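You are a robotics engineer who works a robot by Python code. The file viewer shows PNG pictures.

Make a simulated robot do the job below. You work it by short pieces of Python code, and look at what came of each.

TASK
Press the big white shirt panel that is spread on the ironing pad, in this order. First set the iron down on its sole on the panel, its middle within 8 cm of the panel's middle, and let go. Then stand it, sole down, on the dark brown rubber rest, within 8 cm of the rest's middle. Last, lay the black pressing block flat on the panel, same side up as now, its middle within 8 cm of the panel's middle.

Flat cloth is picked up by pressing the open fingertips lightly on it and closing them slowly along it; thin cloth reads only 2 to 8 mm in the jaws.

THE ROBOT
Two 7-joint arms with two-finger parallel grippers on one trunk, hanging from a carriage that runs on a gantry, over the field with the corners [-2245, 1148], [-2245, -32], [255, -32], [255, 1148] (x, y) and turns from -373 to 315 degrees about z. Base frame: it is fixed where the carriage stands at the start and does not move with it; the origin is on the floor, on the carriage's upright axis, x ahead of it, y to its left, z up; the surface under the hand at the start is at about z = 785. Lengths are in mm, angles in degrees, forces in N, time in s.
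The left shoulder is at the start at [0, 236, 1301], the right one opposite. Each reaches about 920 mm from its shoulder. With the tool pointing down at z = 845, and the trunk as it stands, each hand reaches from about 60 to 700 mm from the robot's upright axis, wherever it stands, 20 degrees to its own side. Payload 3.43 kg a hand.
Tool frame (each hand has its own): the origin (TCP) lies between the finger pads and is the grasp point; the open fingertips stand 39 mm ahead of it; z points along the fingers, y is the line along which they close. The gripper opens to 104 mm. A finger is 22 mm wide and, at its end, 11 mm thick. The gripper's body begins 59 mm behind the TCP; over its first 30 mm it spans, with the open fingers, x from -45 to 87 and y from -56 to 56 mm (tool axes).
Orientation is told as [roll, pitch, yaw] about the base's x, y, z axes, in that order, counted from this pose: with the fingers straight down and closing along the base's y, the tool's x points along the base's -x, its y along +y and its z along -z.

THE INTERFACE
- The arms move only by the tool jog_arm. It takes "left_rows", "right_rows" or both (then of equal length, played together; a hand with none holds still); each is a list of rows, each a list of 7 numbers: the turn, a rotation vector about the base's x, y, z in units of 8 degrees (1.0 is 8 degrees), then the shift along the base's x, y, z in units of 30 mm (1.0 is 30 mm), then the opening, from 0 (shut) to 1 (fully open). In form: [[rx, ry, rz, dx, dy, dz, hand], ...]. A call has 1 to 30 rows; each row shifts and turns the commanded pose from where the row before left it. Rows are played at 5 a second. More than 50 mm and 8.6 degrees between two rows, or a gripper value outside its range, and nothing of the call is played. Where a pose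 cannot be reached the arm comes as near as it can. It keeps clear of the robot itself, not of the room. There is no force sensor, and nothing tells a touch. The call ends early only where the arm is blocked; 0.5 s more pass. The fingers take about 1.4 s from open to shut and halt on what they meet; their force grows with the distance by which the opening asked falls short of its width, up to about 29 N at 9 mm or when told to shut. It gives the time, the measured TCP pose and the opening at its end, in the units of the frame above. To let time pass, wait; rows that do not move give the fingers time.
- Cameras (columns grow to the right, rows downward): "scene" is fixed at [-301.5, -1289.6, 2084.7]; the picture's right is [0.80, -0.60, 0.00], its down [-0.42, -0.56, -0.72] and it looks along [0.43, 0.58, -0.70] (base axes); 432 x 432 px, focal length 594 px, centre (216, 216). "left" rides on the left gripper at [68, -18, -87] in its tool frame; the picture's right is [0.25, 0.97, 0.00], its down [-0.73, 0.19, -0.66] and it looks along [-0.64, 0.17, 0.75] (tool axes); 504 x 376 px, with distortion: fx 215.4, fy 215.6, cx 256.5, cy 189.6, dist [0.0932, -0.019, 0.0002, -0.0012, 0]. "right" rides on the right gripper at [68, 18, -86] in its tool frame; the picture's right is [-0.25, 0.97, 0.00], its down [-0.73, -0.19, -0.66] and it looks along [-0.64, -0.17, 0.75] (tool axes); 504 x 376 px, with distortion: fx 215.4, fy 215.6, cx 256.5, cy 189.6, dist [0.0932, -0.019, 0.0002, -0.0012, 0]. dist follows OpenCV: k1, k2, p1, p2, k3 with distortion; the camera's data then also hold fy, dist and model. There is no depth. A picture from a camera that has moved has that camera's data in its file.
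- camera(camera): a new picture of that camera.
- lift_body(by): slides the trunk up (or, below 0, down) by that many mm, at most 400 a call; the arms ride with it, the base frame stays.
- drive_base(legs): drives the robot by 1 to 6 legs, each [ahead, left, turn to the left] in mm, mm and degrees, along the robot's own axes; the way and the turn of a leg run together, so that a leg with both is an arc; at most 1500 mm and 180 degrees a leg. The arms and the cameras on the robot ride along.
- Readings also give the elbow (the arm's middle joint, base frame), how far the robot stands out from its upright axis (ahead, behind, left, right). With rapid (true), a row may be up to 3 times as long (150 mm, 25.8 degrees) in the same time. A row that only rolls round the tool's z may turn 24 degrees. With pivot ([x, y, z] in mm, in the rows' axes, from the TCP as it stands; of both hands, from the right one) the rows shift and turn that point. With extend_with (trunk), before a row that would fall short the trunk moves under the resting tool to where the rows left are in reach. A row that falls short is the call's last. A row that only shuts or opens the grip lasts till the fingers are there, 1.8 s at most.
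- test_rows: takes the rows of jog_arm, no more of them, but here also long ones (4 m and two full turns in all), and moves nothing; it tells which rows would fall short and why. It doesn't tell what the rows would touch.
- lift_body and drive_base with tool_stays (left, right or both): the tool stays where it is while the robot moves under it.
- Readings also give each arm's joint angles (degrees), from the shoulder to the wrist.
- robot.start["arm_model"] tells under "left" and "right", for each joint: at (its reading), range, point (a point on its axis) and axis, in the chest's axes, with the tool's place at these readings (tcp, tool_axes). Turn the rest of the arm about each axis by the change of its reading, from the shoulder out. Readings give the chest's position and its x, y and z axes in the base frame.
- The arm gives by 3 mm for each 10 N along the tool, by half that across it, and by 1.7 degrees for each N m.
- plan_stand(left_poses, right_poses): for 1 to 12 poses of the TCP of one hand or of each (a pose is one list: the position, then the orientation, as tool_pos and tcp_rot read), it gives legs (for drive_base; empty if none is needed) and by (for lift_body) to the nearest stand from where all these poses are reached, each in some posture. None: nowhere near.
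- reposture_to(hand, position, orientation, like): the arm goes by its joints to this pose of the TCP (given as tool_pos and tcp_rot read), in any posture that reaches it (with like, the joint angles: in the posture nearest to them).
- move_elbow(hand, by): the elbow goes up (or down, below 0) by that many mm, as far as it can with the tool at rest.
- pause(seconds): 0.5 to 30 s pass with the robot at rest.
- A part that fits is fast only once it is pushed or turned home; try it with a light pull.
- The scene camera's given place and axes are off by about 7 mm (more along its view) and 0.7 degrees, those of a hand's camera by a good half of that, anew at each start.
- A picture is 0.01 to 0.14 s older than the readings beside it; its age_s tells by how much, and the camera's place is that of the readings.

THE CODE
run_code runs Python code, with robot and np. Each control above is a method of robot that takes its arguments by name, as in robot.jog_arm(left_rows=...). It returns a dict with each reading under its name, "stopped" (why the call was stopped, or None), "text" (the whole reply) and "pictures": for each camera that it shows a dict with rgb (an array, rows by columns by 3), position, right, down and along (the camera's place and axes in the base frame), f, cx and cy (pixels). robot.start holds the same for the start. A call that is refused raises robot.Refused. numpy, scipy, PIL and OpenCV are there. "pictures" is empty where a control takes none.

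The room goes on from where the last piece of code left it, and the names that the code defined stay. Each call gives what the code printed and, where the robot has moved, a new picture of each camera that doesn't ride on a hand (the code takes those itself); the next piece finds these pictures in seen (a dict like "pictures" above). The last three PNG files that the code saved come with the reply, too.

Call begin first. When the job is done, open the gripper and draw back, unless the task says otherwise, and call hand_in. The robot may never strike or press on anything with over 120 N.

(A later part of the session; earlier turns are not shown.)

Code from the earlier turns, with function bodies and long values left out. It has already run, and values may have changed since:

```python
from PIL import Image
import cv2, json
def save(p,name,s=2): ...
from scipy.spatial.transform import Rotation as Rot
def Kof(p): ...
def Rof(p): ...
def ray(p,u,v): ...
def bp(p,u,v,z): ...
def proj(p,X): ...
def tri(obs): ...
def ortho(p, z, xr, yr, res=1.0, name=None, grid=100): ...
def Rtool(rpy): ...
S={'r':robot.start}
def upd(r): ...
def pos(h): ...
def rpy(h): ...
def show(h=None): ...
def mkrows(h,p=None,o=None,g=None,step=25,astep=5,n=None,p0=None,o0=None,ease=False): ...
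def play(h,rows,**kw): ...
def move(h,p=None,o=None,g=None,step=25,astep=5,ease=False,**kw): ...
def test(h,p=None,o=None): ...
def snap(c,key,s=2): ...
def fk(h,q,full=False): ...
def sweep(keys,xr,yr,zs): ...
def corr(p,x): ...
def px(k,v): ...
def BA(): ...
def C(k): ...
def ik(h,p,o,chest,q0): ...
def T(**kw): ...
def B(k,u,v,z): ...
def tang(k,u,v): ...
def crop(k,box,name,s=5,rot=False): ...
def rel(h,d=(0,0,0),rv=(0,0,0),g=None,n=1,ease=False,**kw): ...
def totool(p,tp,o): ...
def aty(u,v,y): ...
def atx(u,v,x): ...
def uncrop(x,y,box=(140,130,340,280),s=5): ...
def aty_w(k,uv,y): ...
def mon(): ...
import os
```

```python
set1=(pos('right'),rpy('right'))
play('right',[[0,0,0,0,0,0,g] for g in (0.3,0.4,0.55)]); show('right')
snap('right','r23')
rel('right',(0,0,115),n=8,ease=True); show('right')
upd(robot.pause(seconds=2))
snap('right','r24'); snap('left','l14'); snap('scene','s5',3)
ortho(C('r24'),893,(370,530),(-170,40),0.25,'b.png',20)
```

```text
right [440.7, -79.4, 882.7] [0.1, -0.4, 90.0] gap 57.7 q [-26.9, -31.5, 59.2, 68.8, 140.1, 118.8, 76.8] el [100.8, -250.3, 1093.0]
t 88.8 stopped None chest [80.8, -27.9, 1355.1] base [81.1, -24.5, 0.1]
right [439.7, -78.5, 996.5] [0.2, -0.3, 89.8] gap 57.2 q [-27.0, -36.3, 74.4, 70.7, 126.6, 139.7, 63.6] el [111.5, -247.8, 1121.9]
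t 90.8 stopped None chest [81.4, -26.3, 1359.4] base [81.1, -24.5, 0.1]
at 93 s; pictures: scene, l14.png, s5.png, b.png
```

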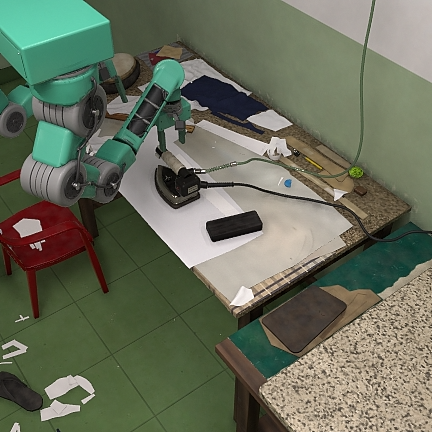

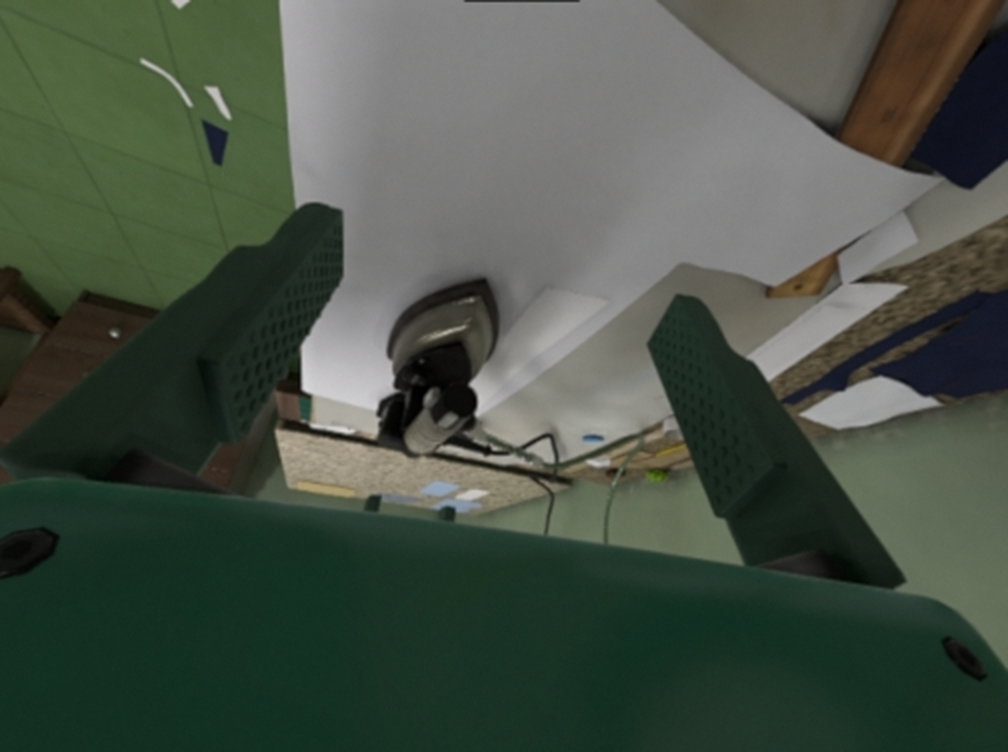

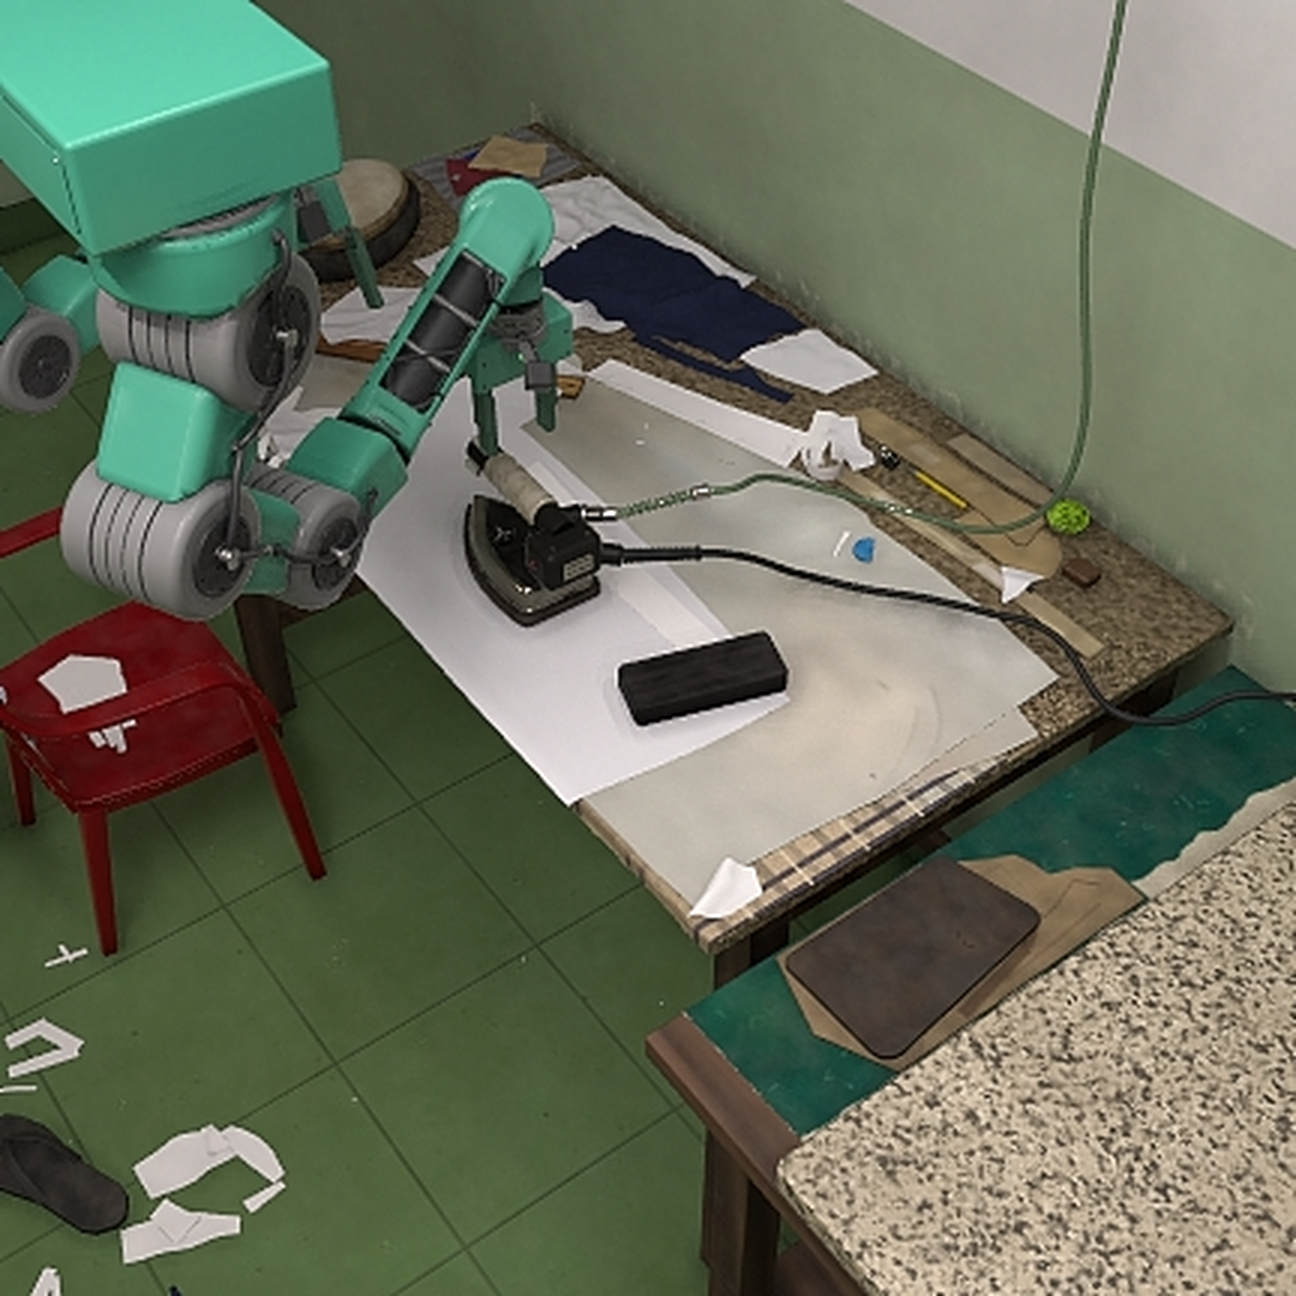

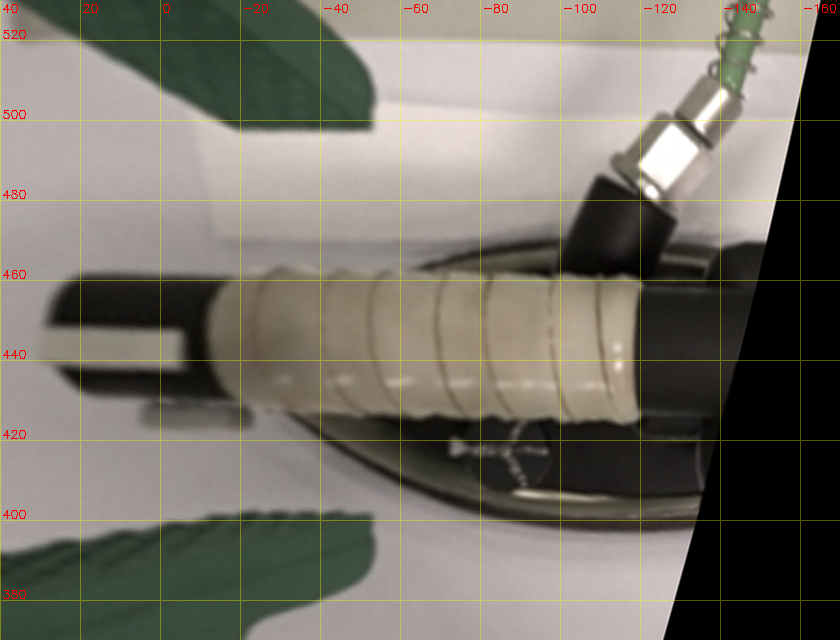

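```python
move('right',[443,-79,935],[0,0,88.6],g=0.55,step=12); show('right')
move('right',[443,-79,890],[0,0,88.6],g=0.55,step=7); show('right')
snap('right','r25')
```

```text
right [444.1, -79.3, 936.1] [-0.1, 0.2, 88.8] gap 57.2 q [-27.0, -32.8, 63.9, 70.7, 134.6, 127.2, 72.9] el [106.0, -248.3, 1109.9]
t 94.5 stopped None chest [82.8, -25.9, 1365.4] base [81.1, -24.5, 0.1]
right [441.9, -79.1, 887.6] [-0.1, 0.1, 88.2] gap 57.2 q [-27.0, -30.1, 56.9, 68.7, 140.4, 117.4, 79.4] el [105.8, -249.7, 1103.1]
t 96.4 stopped None chest [82.2, -26.9, 1372.2] base [81.1, -24.5, 0.1]
at 96 s; pictures: scene, r25.png
```

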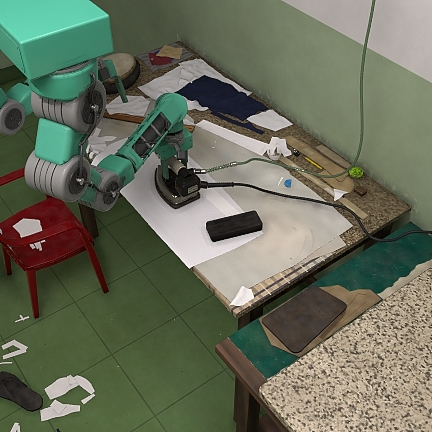

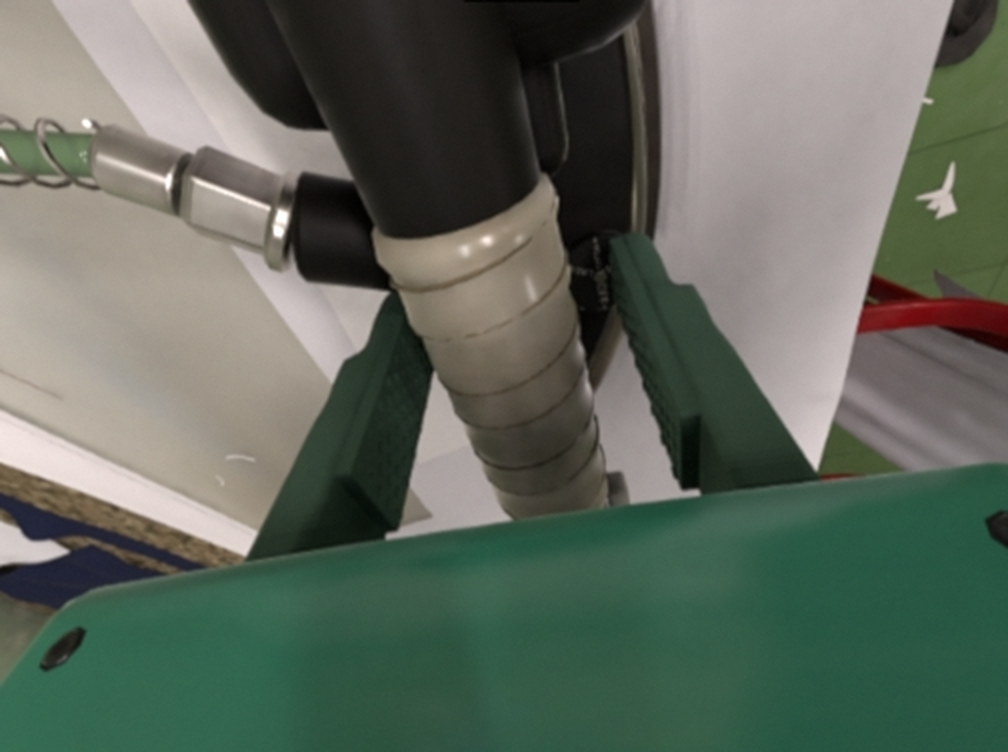

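```python
rel('right',(1.5,0,0.5),n=1)
play('right',[[0,0,0,0,0,0,g] for g in (0.42,0.34,0.25,0.0,0.0,0,0)]); show('right')
grasp1=(pos('right'),rpy('right'))
ims=[];ims2=[]
mon()
for i,d in enumerate((3,3,3,3,4,4)):
    rel('right',(0,0,d),n=2); print(pos('right'),rpy('right'),S['r']['right_finger_gap'],S['r']['t'])
    if i>1: mon()
    if S['r']['right_finger_gap']<30: break
for f in ['rtmp.png','ltmp.png']: os.remove(f)
Image.fromarray(np.vstack([np.hstack(ims),np.hstack(ims2)])).save('m.png')
```

```text
right [442.9, -79.3, 888.7] [0.0, -0.2, 88.2] gap 31.7 q [-26.8, -29.9, 56.8, 68.7, 140.7, 117.3, 79.1] el [105.3, -251.1, 1103.8]
t 99.7 stopped None chest [82.1, -27.0, 1372.2] base [81.1, -24.5, 0.1]
[442.7 -79.4 888.7] [-0.1 -0.2 88.2] 31.7 100.4
[440.6 -81.9 889.5] [ 0.  -0.2 88.1] 31.7 101.2
[441.6 -80.5 892.2] [ 0.1 -0.3 88.1] 31.7 101.9
[440.3 -79.3 902.8] [ 0.  -0.4 88.3] 31.7 102.8
[442.8 -79.7 904.5] [ 0.   0.3 88.6] 31.7 105.1
[443.2 -78.3 908.2] [ 0.1  0.2 88.4] 31.7 106.1
at 106 s; pictures: scene, m.png
```

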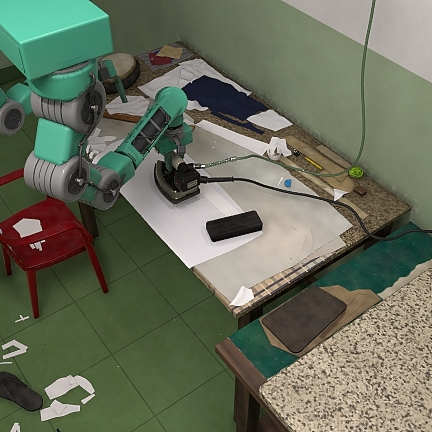

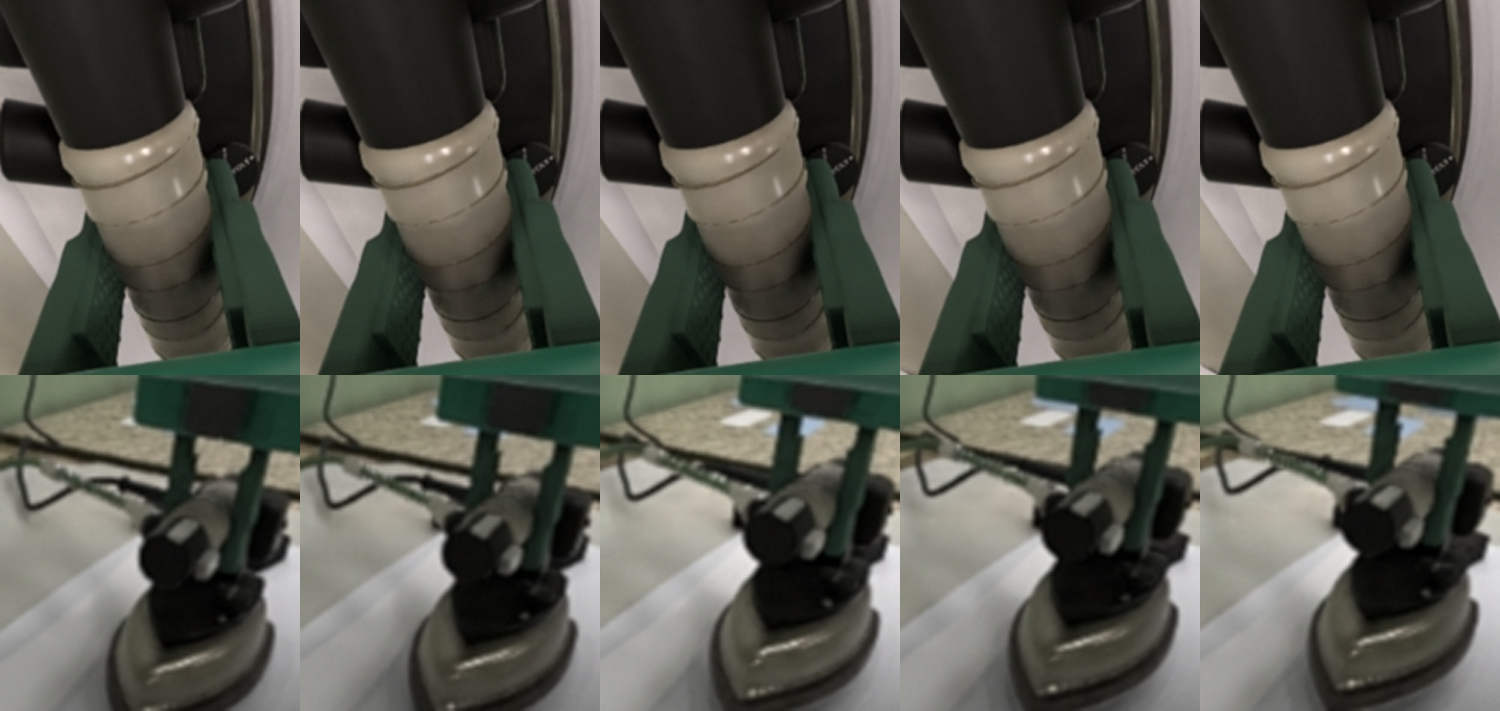

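```python
move('right',[450,-85,975],[0,0,90],step=8,ease=True); show('right')
test('right',[470,-400,975],[0,0,125])
test('right',[485,-666,960],[0,0,179])
move('right',[470,-400,975],[0,0,125],step=14,astep=2.5,ease=True); show('right')
snap('right','r26'); snap('scene','s6',3)
```

```text
right [450.0, -86.1, 974.8] [0.2, -0.3, 90.0] gap 31.7 q [-25.4, -32.7, 67.9, 70.4, 130.7, 133.9, 65.9] el [114.7, -246.9, 1123.9]
t 109.3 stopped None chest [80.8, -25.8, 1371.6] base [81.1, -24.5, 0.1]
every row is in reach
every row is in reach
right [469.3, -401.0, 976.7] [-0.2, 0.1, 125.1] gap 31.7 q [19.8, -36.7, 77.1, 62.1, 134.2, 128.3, -10.7] el [115.8, -271.1, 1148.5]
t 118.2 stopped None chest [81.3, -25.2, 1375.4] base [81.1, -24.5, 0.1]
at 118 s; pictures: scene, r26.png, s6.png
```

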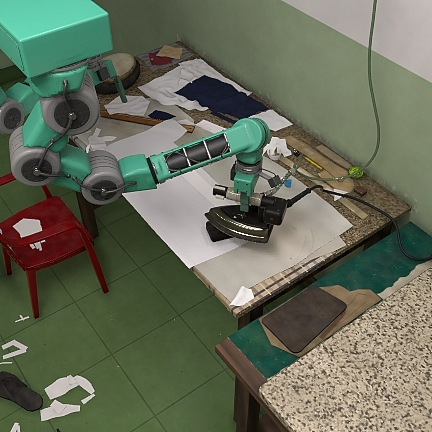

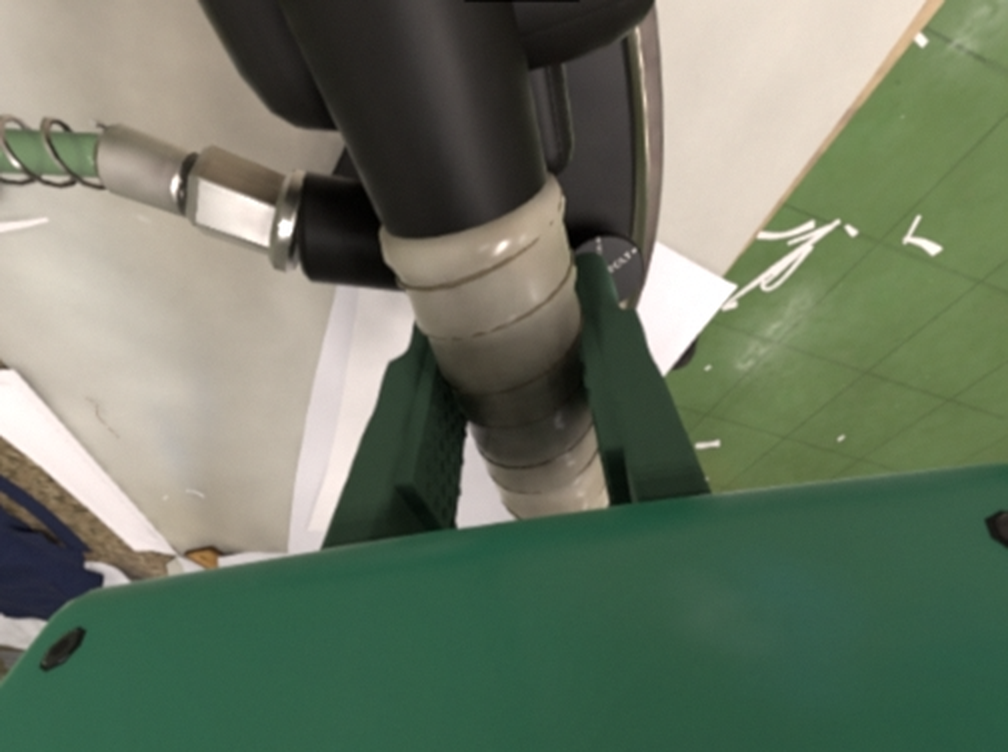

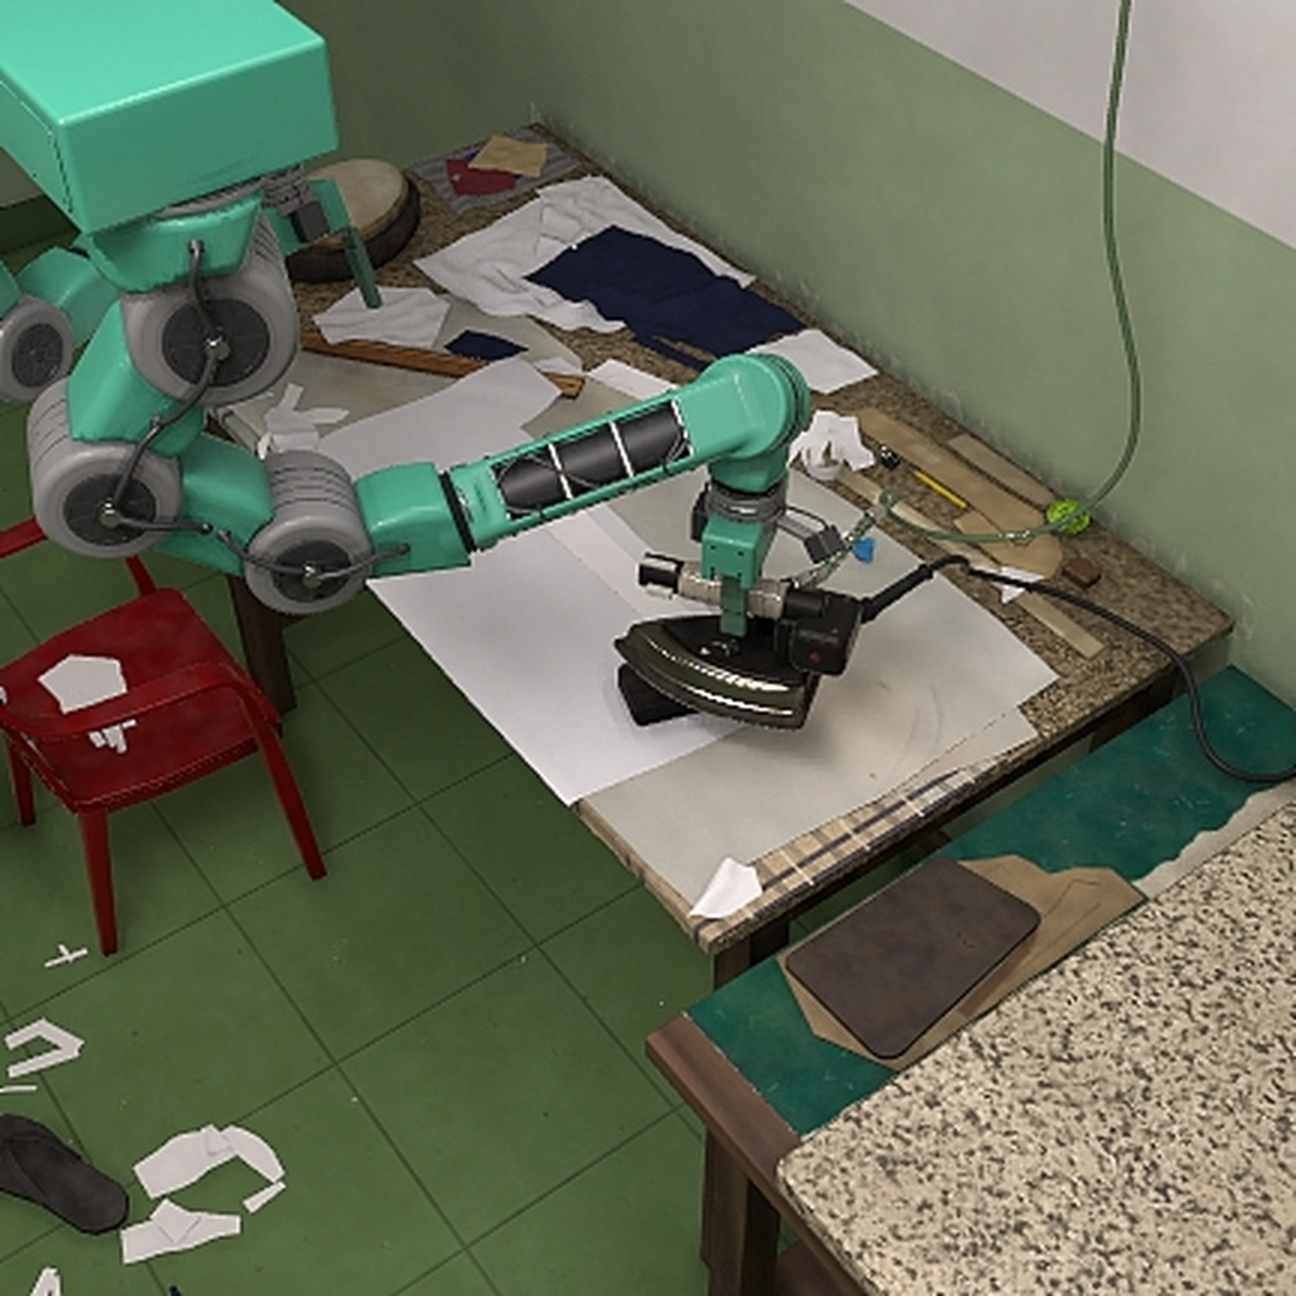

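```python
def sweep(keys,xr,yr,zs):
    out=[]
    for z in zs:
        ims=[ortho(C(k),z,xr,yr,1,grid=0).astype(float).mean(2) for k in keys]
        ims=[cv2.GaussianBlur(i,(0,0),1.5)-cv2.GaussianBlur(i,(0,0),8) for i in ims]
        out.append(np.mean([np.corrcoef(ims[i].ravel(),ims[j].ravel())[0,1] for i in range(len(ims)) for j in range(i)]))
    i=np.argmax(out); return zs[i],round(out[i],2)
print('rest near edge',sweep(['r3','r4','r5','r6'],(352,380),(-715,-630),np.arange(700,770,1)))
print('rest far',sweep(['r3','r4','r5','r6'],(560,610),(-720,-650),np.arange(700,770,1)))
print('slab',sweep(['r3','r4'],(280,380),(-880,-790),np.arange(720,800,1)))
ims=[ortho(C(k),734,(320,660),(-800,-560),0.6,None,20) for k in ['r4','r5','s3']]
Image.fromarray(np.hstack(ims)).save('a.png')
```

```text
rest near edge (731, 0.97)
rest far (729, 0.92)
slab (765, 0.99)
at 118 s; pictures: a.png
```

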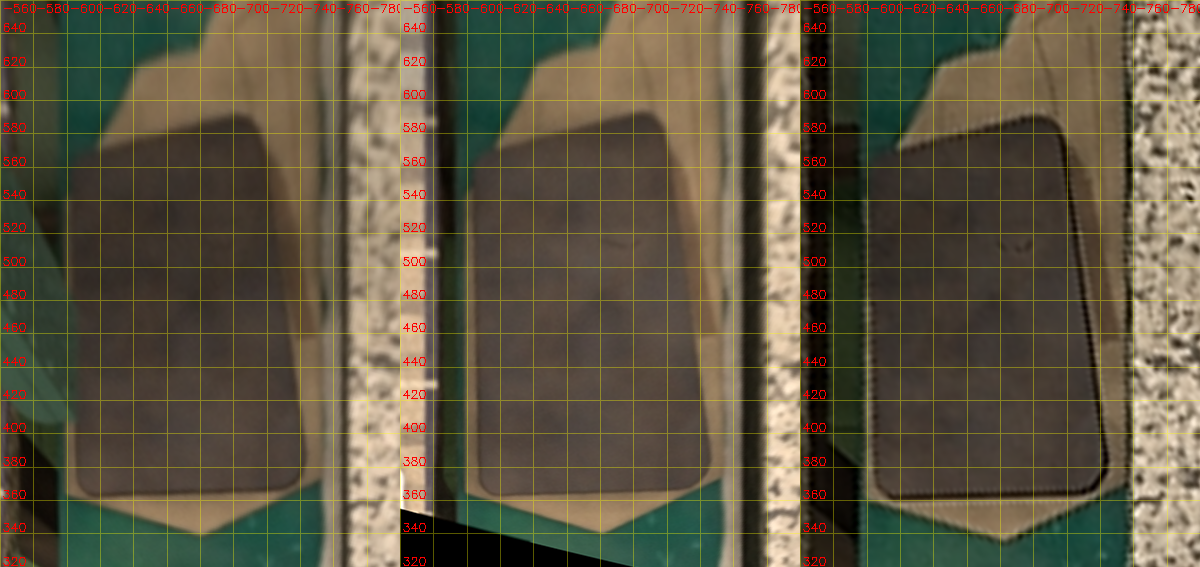

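```python
test('right',[485,-665,950],[0,0,182])
move('right',[485,-665,950],[0,0,182],step=14,astep=3,ease=True); show('right')
move('right',[485,-665,892],[0,0,182],step=7,ease=True); show('right')
snap('right','r27'); snap('scene','s7',3)
```

```text
every row is in reach
right [486.1, -662.6, 948.7] [-0.2, 0.0, -178.5] gap 31.7 q [44.9, 10.7, 57.0, 23.8, 143.6, 111.8, -83.0] el [217.4, -396.8, 1190.5]
t 124.7 stopped None chest [81.6, -24.7, 1377.7] base [81.1, -24.5, 0.1]
right [483.7, -666.5, 892.4] [-0.3, 0.2, -177.6] gap 31.7 q [45.2, 14.2, 47.8, 22.9, 148.4, 102.5, -79.7] el [221.9, -403.5, 1181.8]
t 128.2 stopped None chest [81.6, -24.9, 1377.7] base [81.1, -24.5, 0.1]
at 128 s; pictures: scene, r27.png, s7.png
```

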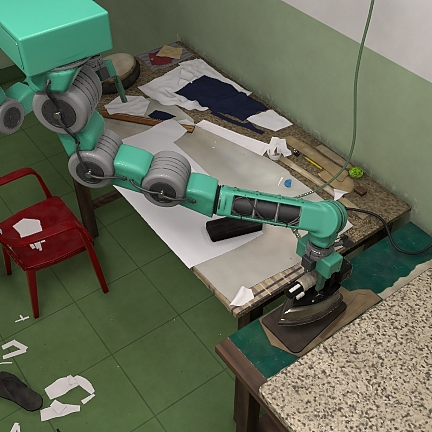

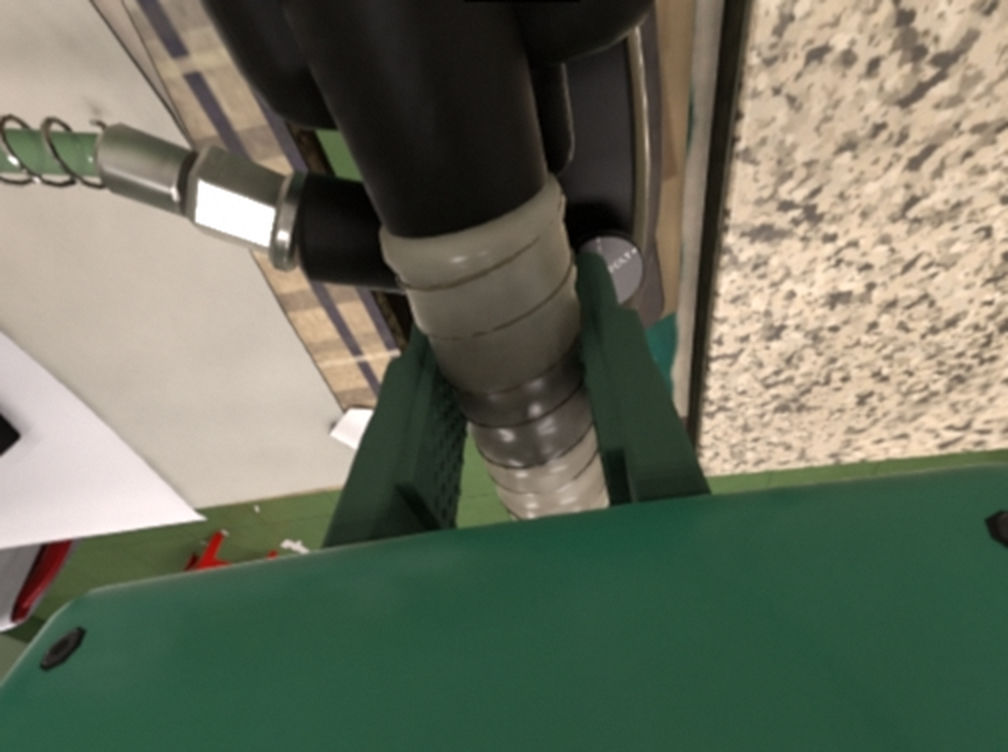

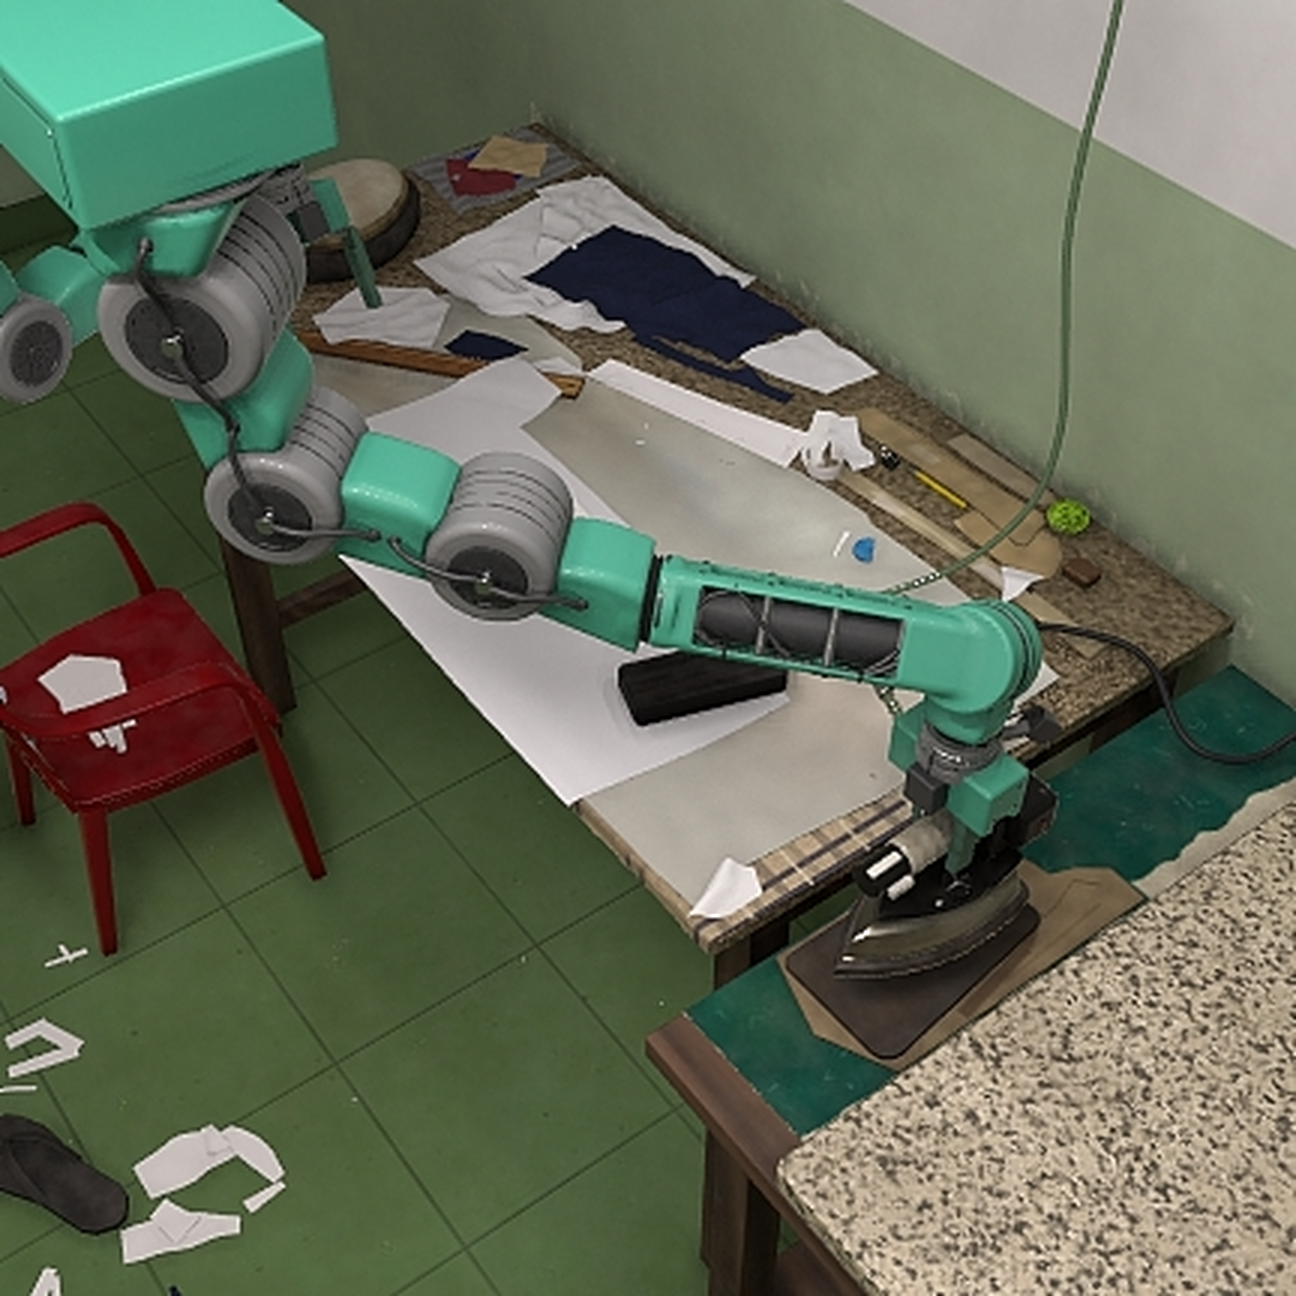

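```python
move('right',[486,-665,848],None,step=5,ease=True); show('right')
z0=pos('right')[2]; cmd=0
for i in range(8):
    rel('right',(0,0,-3),n=2); cmd+=3
    lag=pos('right')[2]-(z0-cmd)
    print(pos('right'),rpy('right'),S['r']['right_finger_gap'],round(lag,1))
    if lag>2.5: break
snap('right','r28'); snap('scene','s8',3); crop('s8',(240,230,400,380),'s8.png',6)
```

```text
right [485.9, -664.2, 847.2] [-0.2, 0.2, -177.7] gap 31.7 q [45.0, 18.8, 39.2, 21.1, 151.8, 94.6, -75.9] el [228.4, -410.0, 1170.9]
t 131.5 stopped None chest [81.4, -24.8, 1377.7] base [81.1, -24.5, 0.1]
[ 486.9 -665.1  847. ] [  -0.2    0.2 -177.7] 31.7 2.8
at 132 s; pictures: scene, r28.png, s8.png
```

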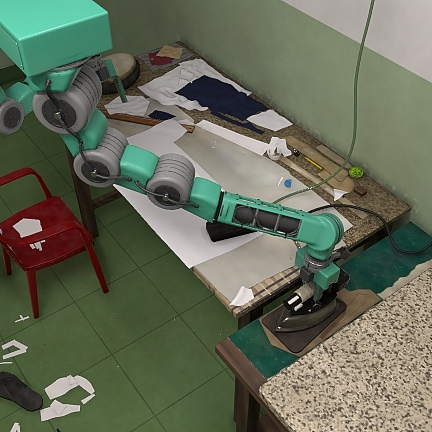

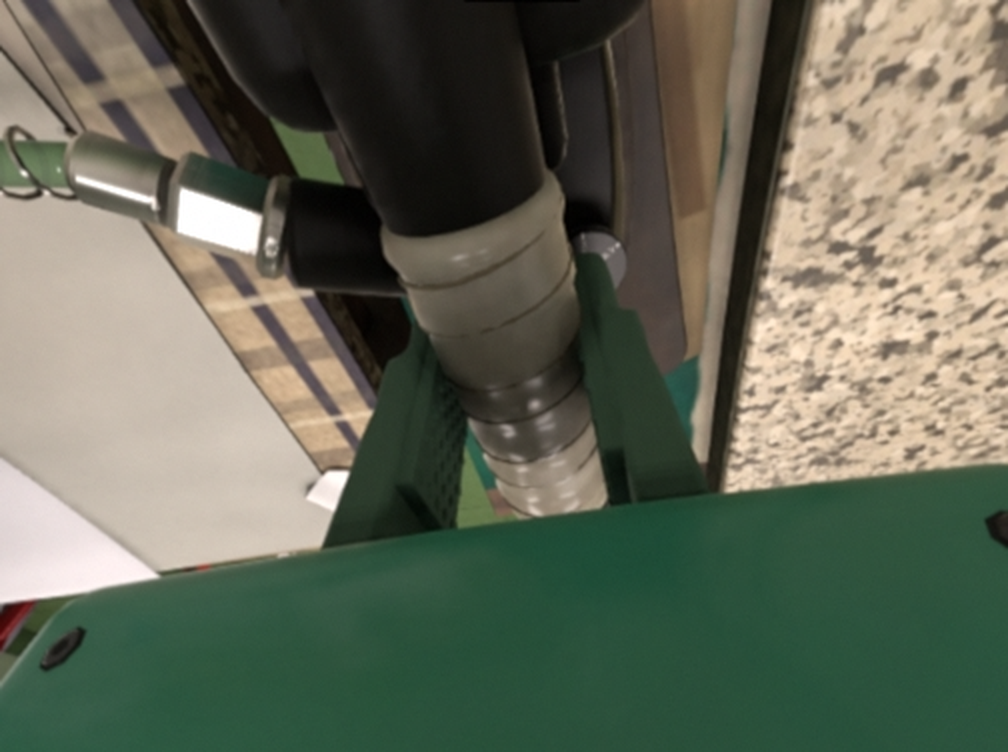

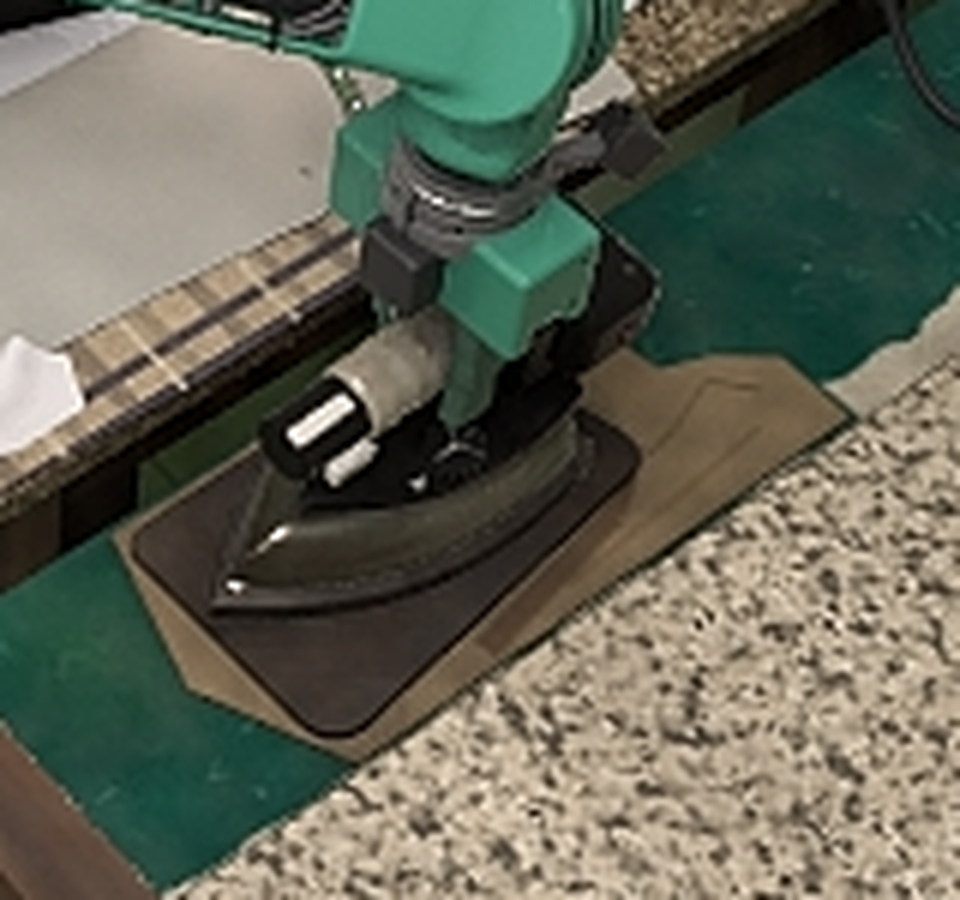

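```python
print('cord ring'); T(r9=(270,30),s0=(850,585),r0=(586,493),r1=(630,481),r7=(428,453))
print('cord base'); T(r9=(424,82),s0=(775,586),r0=(615,446),r1=(668,436),r7=(436,412))
print('ferrule'); T(r9=(250,184),r11=(318,45),r10=(88,16),l0=(71,335),s0=(850,521),r12=(55,35))
print('spring start');T(r9=(412,197),r11=(514,64),r10=(320,41),r12=(308,67),r13=(250,82),r7=(502,414),l0=(75,243))
p27=None
ct=totool(C('r28'),pos('right'),rpy('right'))
# roll of iron about handle axis from nut and dial
def solve_roll(pairs):
    out=[]
    for Xw,uv in pairs:
        pass
Xn=np.array([592.2,-253.1,875.1])-[535.4,-207.5,888.9]; 
A=Rtool([0,0,89.7]); Xt=A.T@Xn; print(Xt)
for a in (0,4,8,12,16):
    c=np.array([0,0,-4.]); X=Rot.from_rotvec([a,0,0],degrees=True).apply(Xt-c)+c; X2=Rot.from_rotvec([-a,0,0],degrees=True).apply(Xt-c)+c
    print(a,proj(ct,X)*2,proj(ct,X2)*2)
crop('s8',(200,140,432,330),'a.png',5)
crop('s5',(140,130,330,240),'b.png',6)
```

```text
cord ring
[ 651.5 -357.6  857.8] [(1.8, -0.2), (0.6, -0.2), (-0.4, 0.5), (0.6, 0.2), (0.2, -0.7)]
cord base
[ 582.  -320.7  865. ] [(0.7, 0.5), (0.3, 0.3), (0.1, 3.1), (0.1, 1.3), (0.4, -4.1)]
ferrule
[ 699.5 -297.9  875.8] [(1.5, 0.1), (-1.5, -0.7), (-1.4, -1.4), (-0.3, 1.4), (0.1, 0.0), (4.9, 1.6)]
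spring start
[ 612.4 -268.7  868.6] [(-0.3, -0.1), (-1.4, 0.6), (-0.6, 0.3), (3.4, 0.9), (2.1, -0.2), (-0.9, 2.7), (2.0, -1.9)]
[ 45.3  -57.04  13.8 ]
0 [[223.08 207.92]] [[223.08 207.92]]
4 [[209.3  215.66]] [[236.93 200.46]]
8 [[195.63 223.7 ]] [[250.84 193.28]]
12 [[182.13 232.06]] [[264.77 186.35]]
16 [[168.86 240.75]] [[278.7  179.67]]
at 132 s; pictures: a.png, b.png
```

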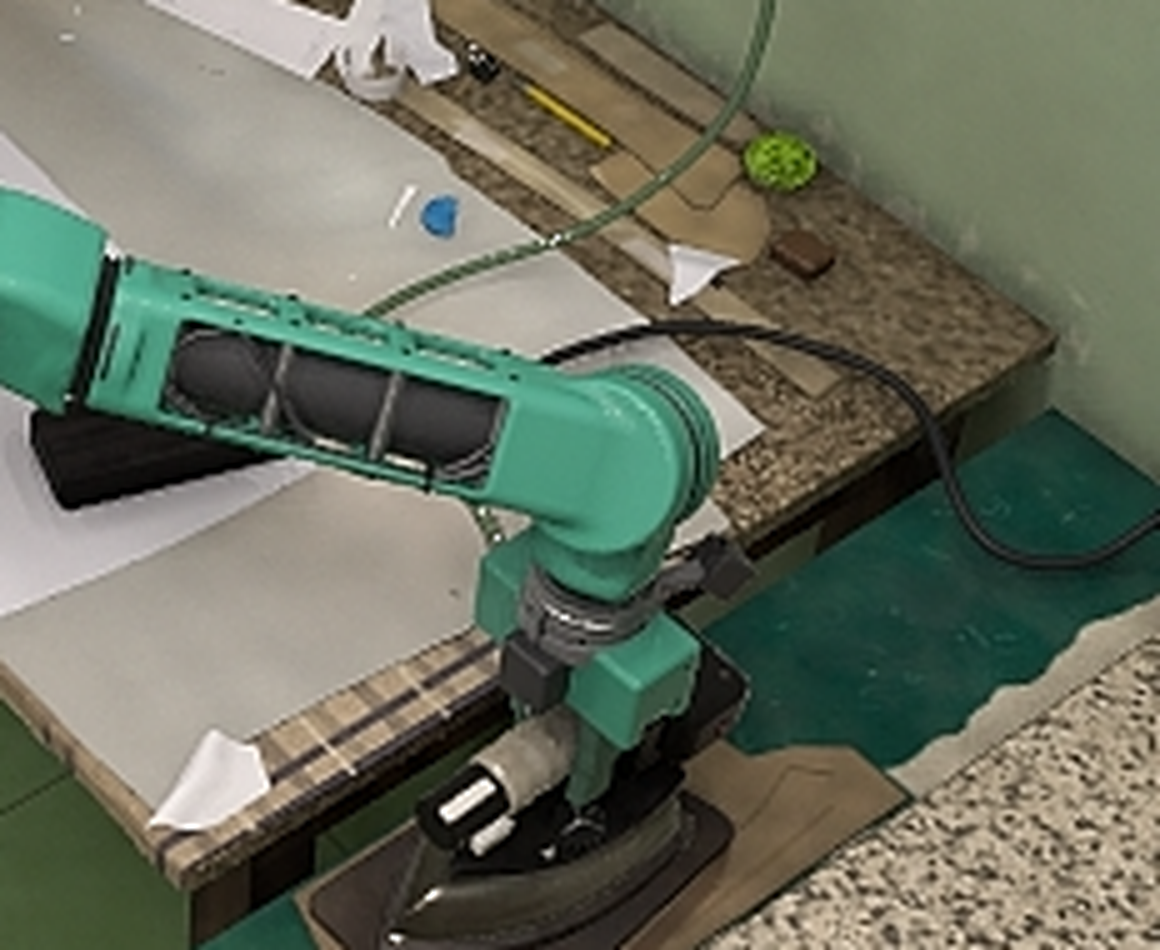

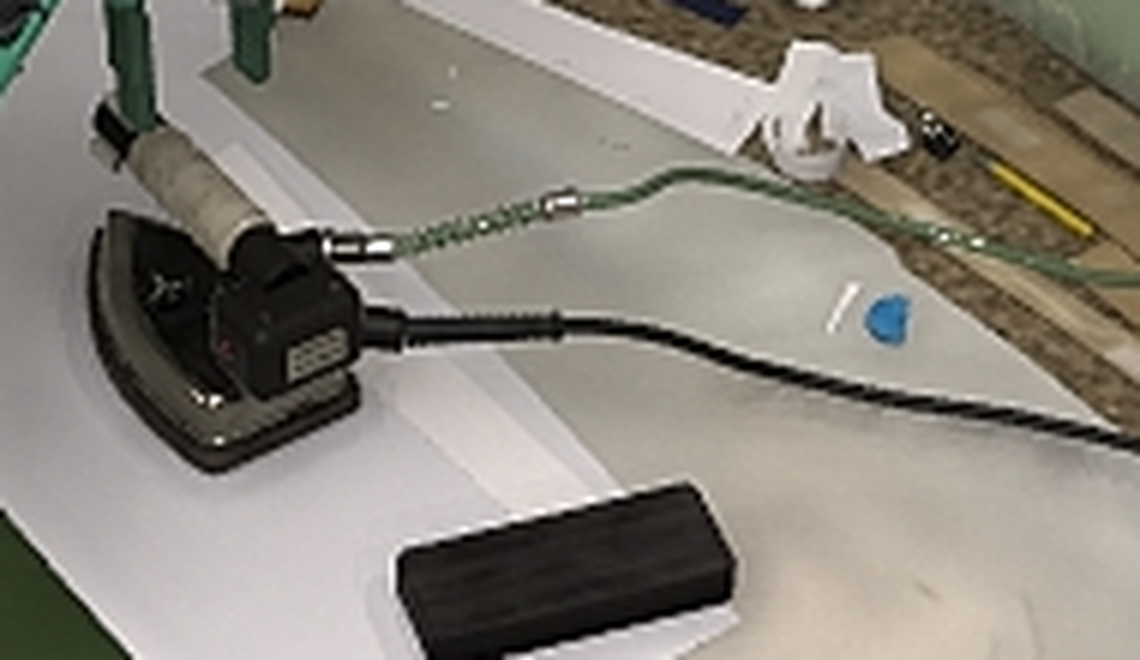

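```python
rel('right',(0,0,3),n=2); show('right')
test('left',[470,-190,950],[0,-25,-70])
move('left',[470,-190,950],[0,-25,-70],step=20); show()
snap('left','l15'); crop('l15',(120,110,380,270),'a.png',5,True)
```

```text
right [485.4, -664.9, 847.3] [-0.2, 0.1, -177.6] gap 31.7 q [45.0, 19.0, 39.0, 21.1, 151.7, 94.6, -76.0] el [227.9, -412.3, 1168.3]
t 133.5 stopped None chest [81.6, -24.8, 1377.7] base [81.1, -24.5, 0.1]
every row is in reach
left [470.6, -191.4, 950.6] [-0.1, -24.9, -69.7] gap 104.1 q [-41.4, -0.5, 27.3, 77.5, 161.5, 98.9, 122.0] el [159.7, 139.3, 1088.4]
right [485.8, -665.3, 847.7] [-0.1, 0.2, -177.6] gap 31.7 q [45.0, 19.2, 38.9, 21.0, 151.8, 94.6, -76.0] el [230.1, -410.4, 1174.3]
t 139.3 stopped None chest [81.5, -24.8, 1377.7] base [81.1, -24.5, 0.1]
at 139 s; pictures: scene, l15.png, a.png
```

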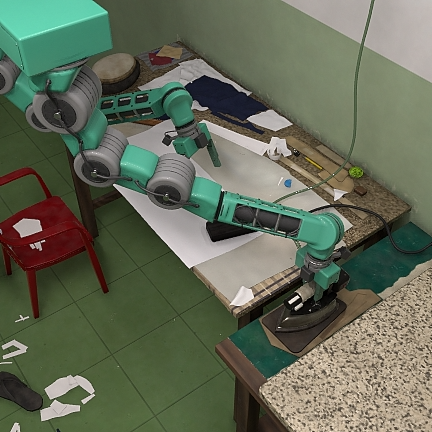

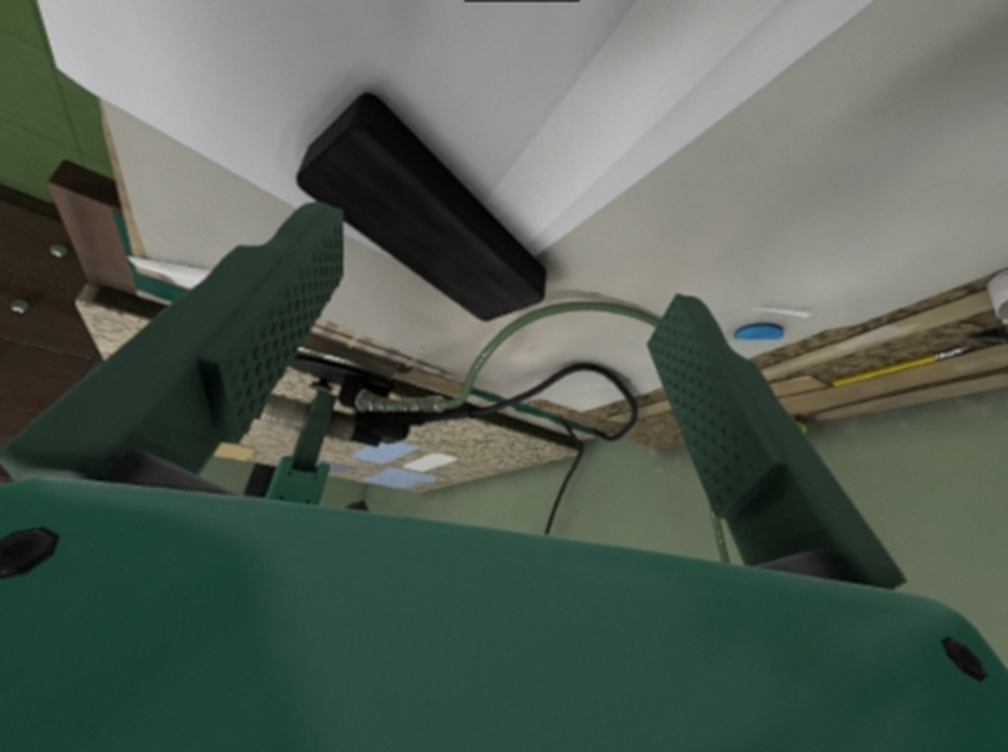

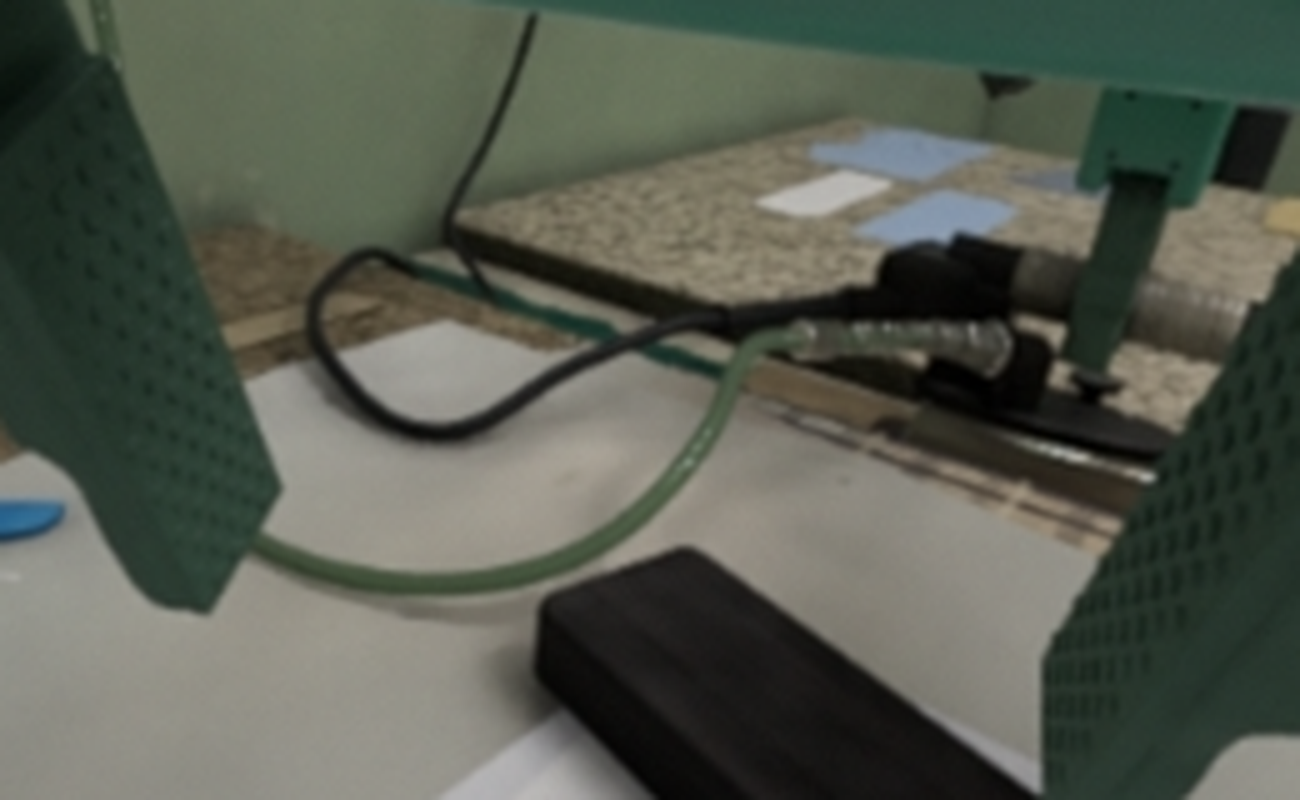

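```python
ims=[];ims2=[]
def mon():
    a=snap('right','rtmp'); b=snap('left','ltmp')
    ims.append(cv2.resize(a['rgb'][20:230,20:370],None,fx=1.5,fy=1.5,interpolation=cv2.INTER_CUBIC))
    ims2.append(cv2.resize(b['rgb'][135:245,150:325][::-1,::-1],None,fx=3,fy=3,interpolation=cv2.INTER_CUBIC))
    for f in ['rtmp.png','ltmp.png']: os.remove(f)
mon()
for d in (12,22):
    rel('right',(0,0,d),n=6,ease=True); print(pos('right'),rpy('right'),S['r']['right_finger_gap']); mon()
Image.fromarray(np.vstack([np.hstack(ims),np.hstack(ims2)])).save('m.png')
```

```text
[ 486.6 -665.8  859.5] [   0.     0.2 -177.6] 31.7
[ 485.8 -664.9  881.8] [  -0.1    0.2 -177.7] 31.7
at 142 s; pictures: scene, m.png
```

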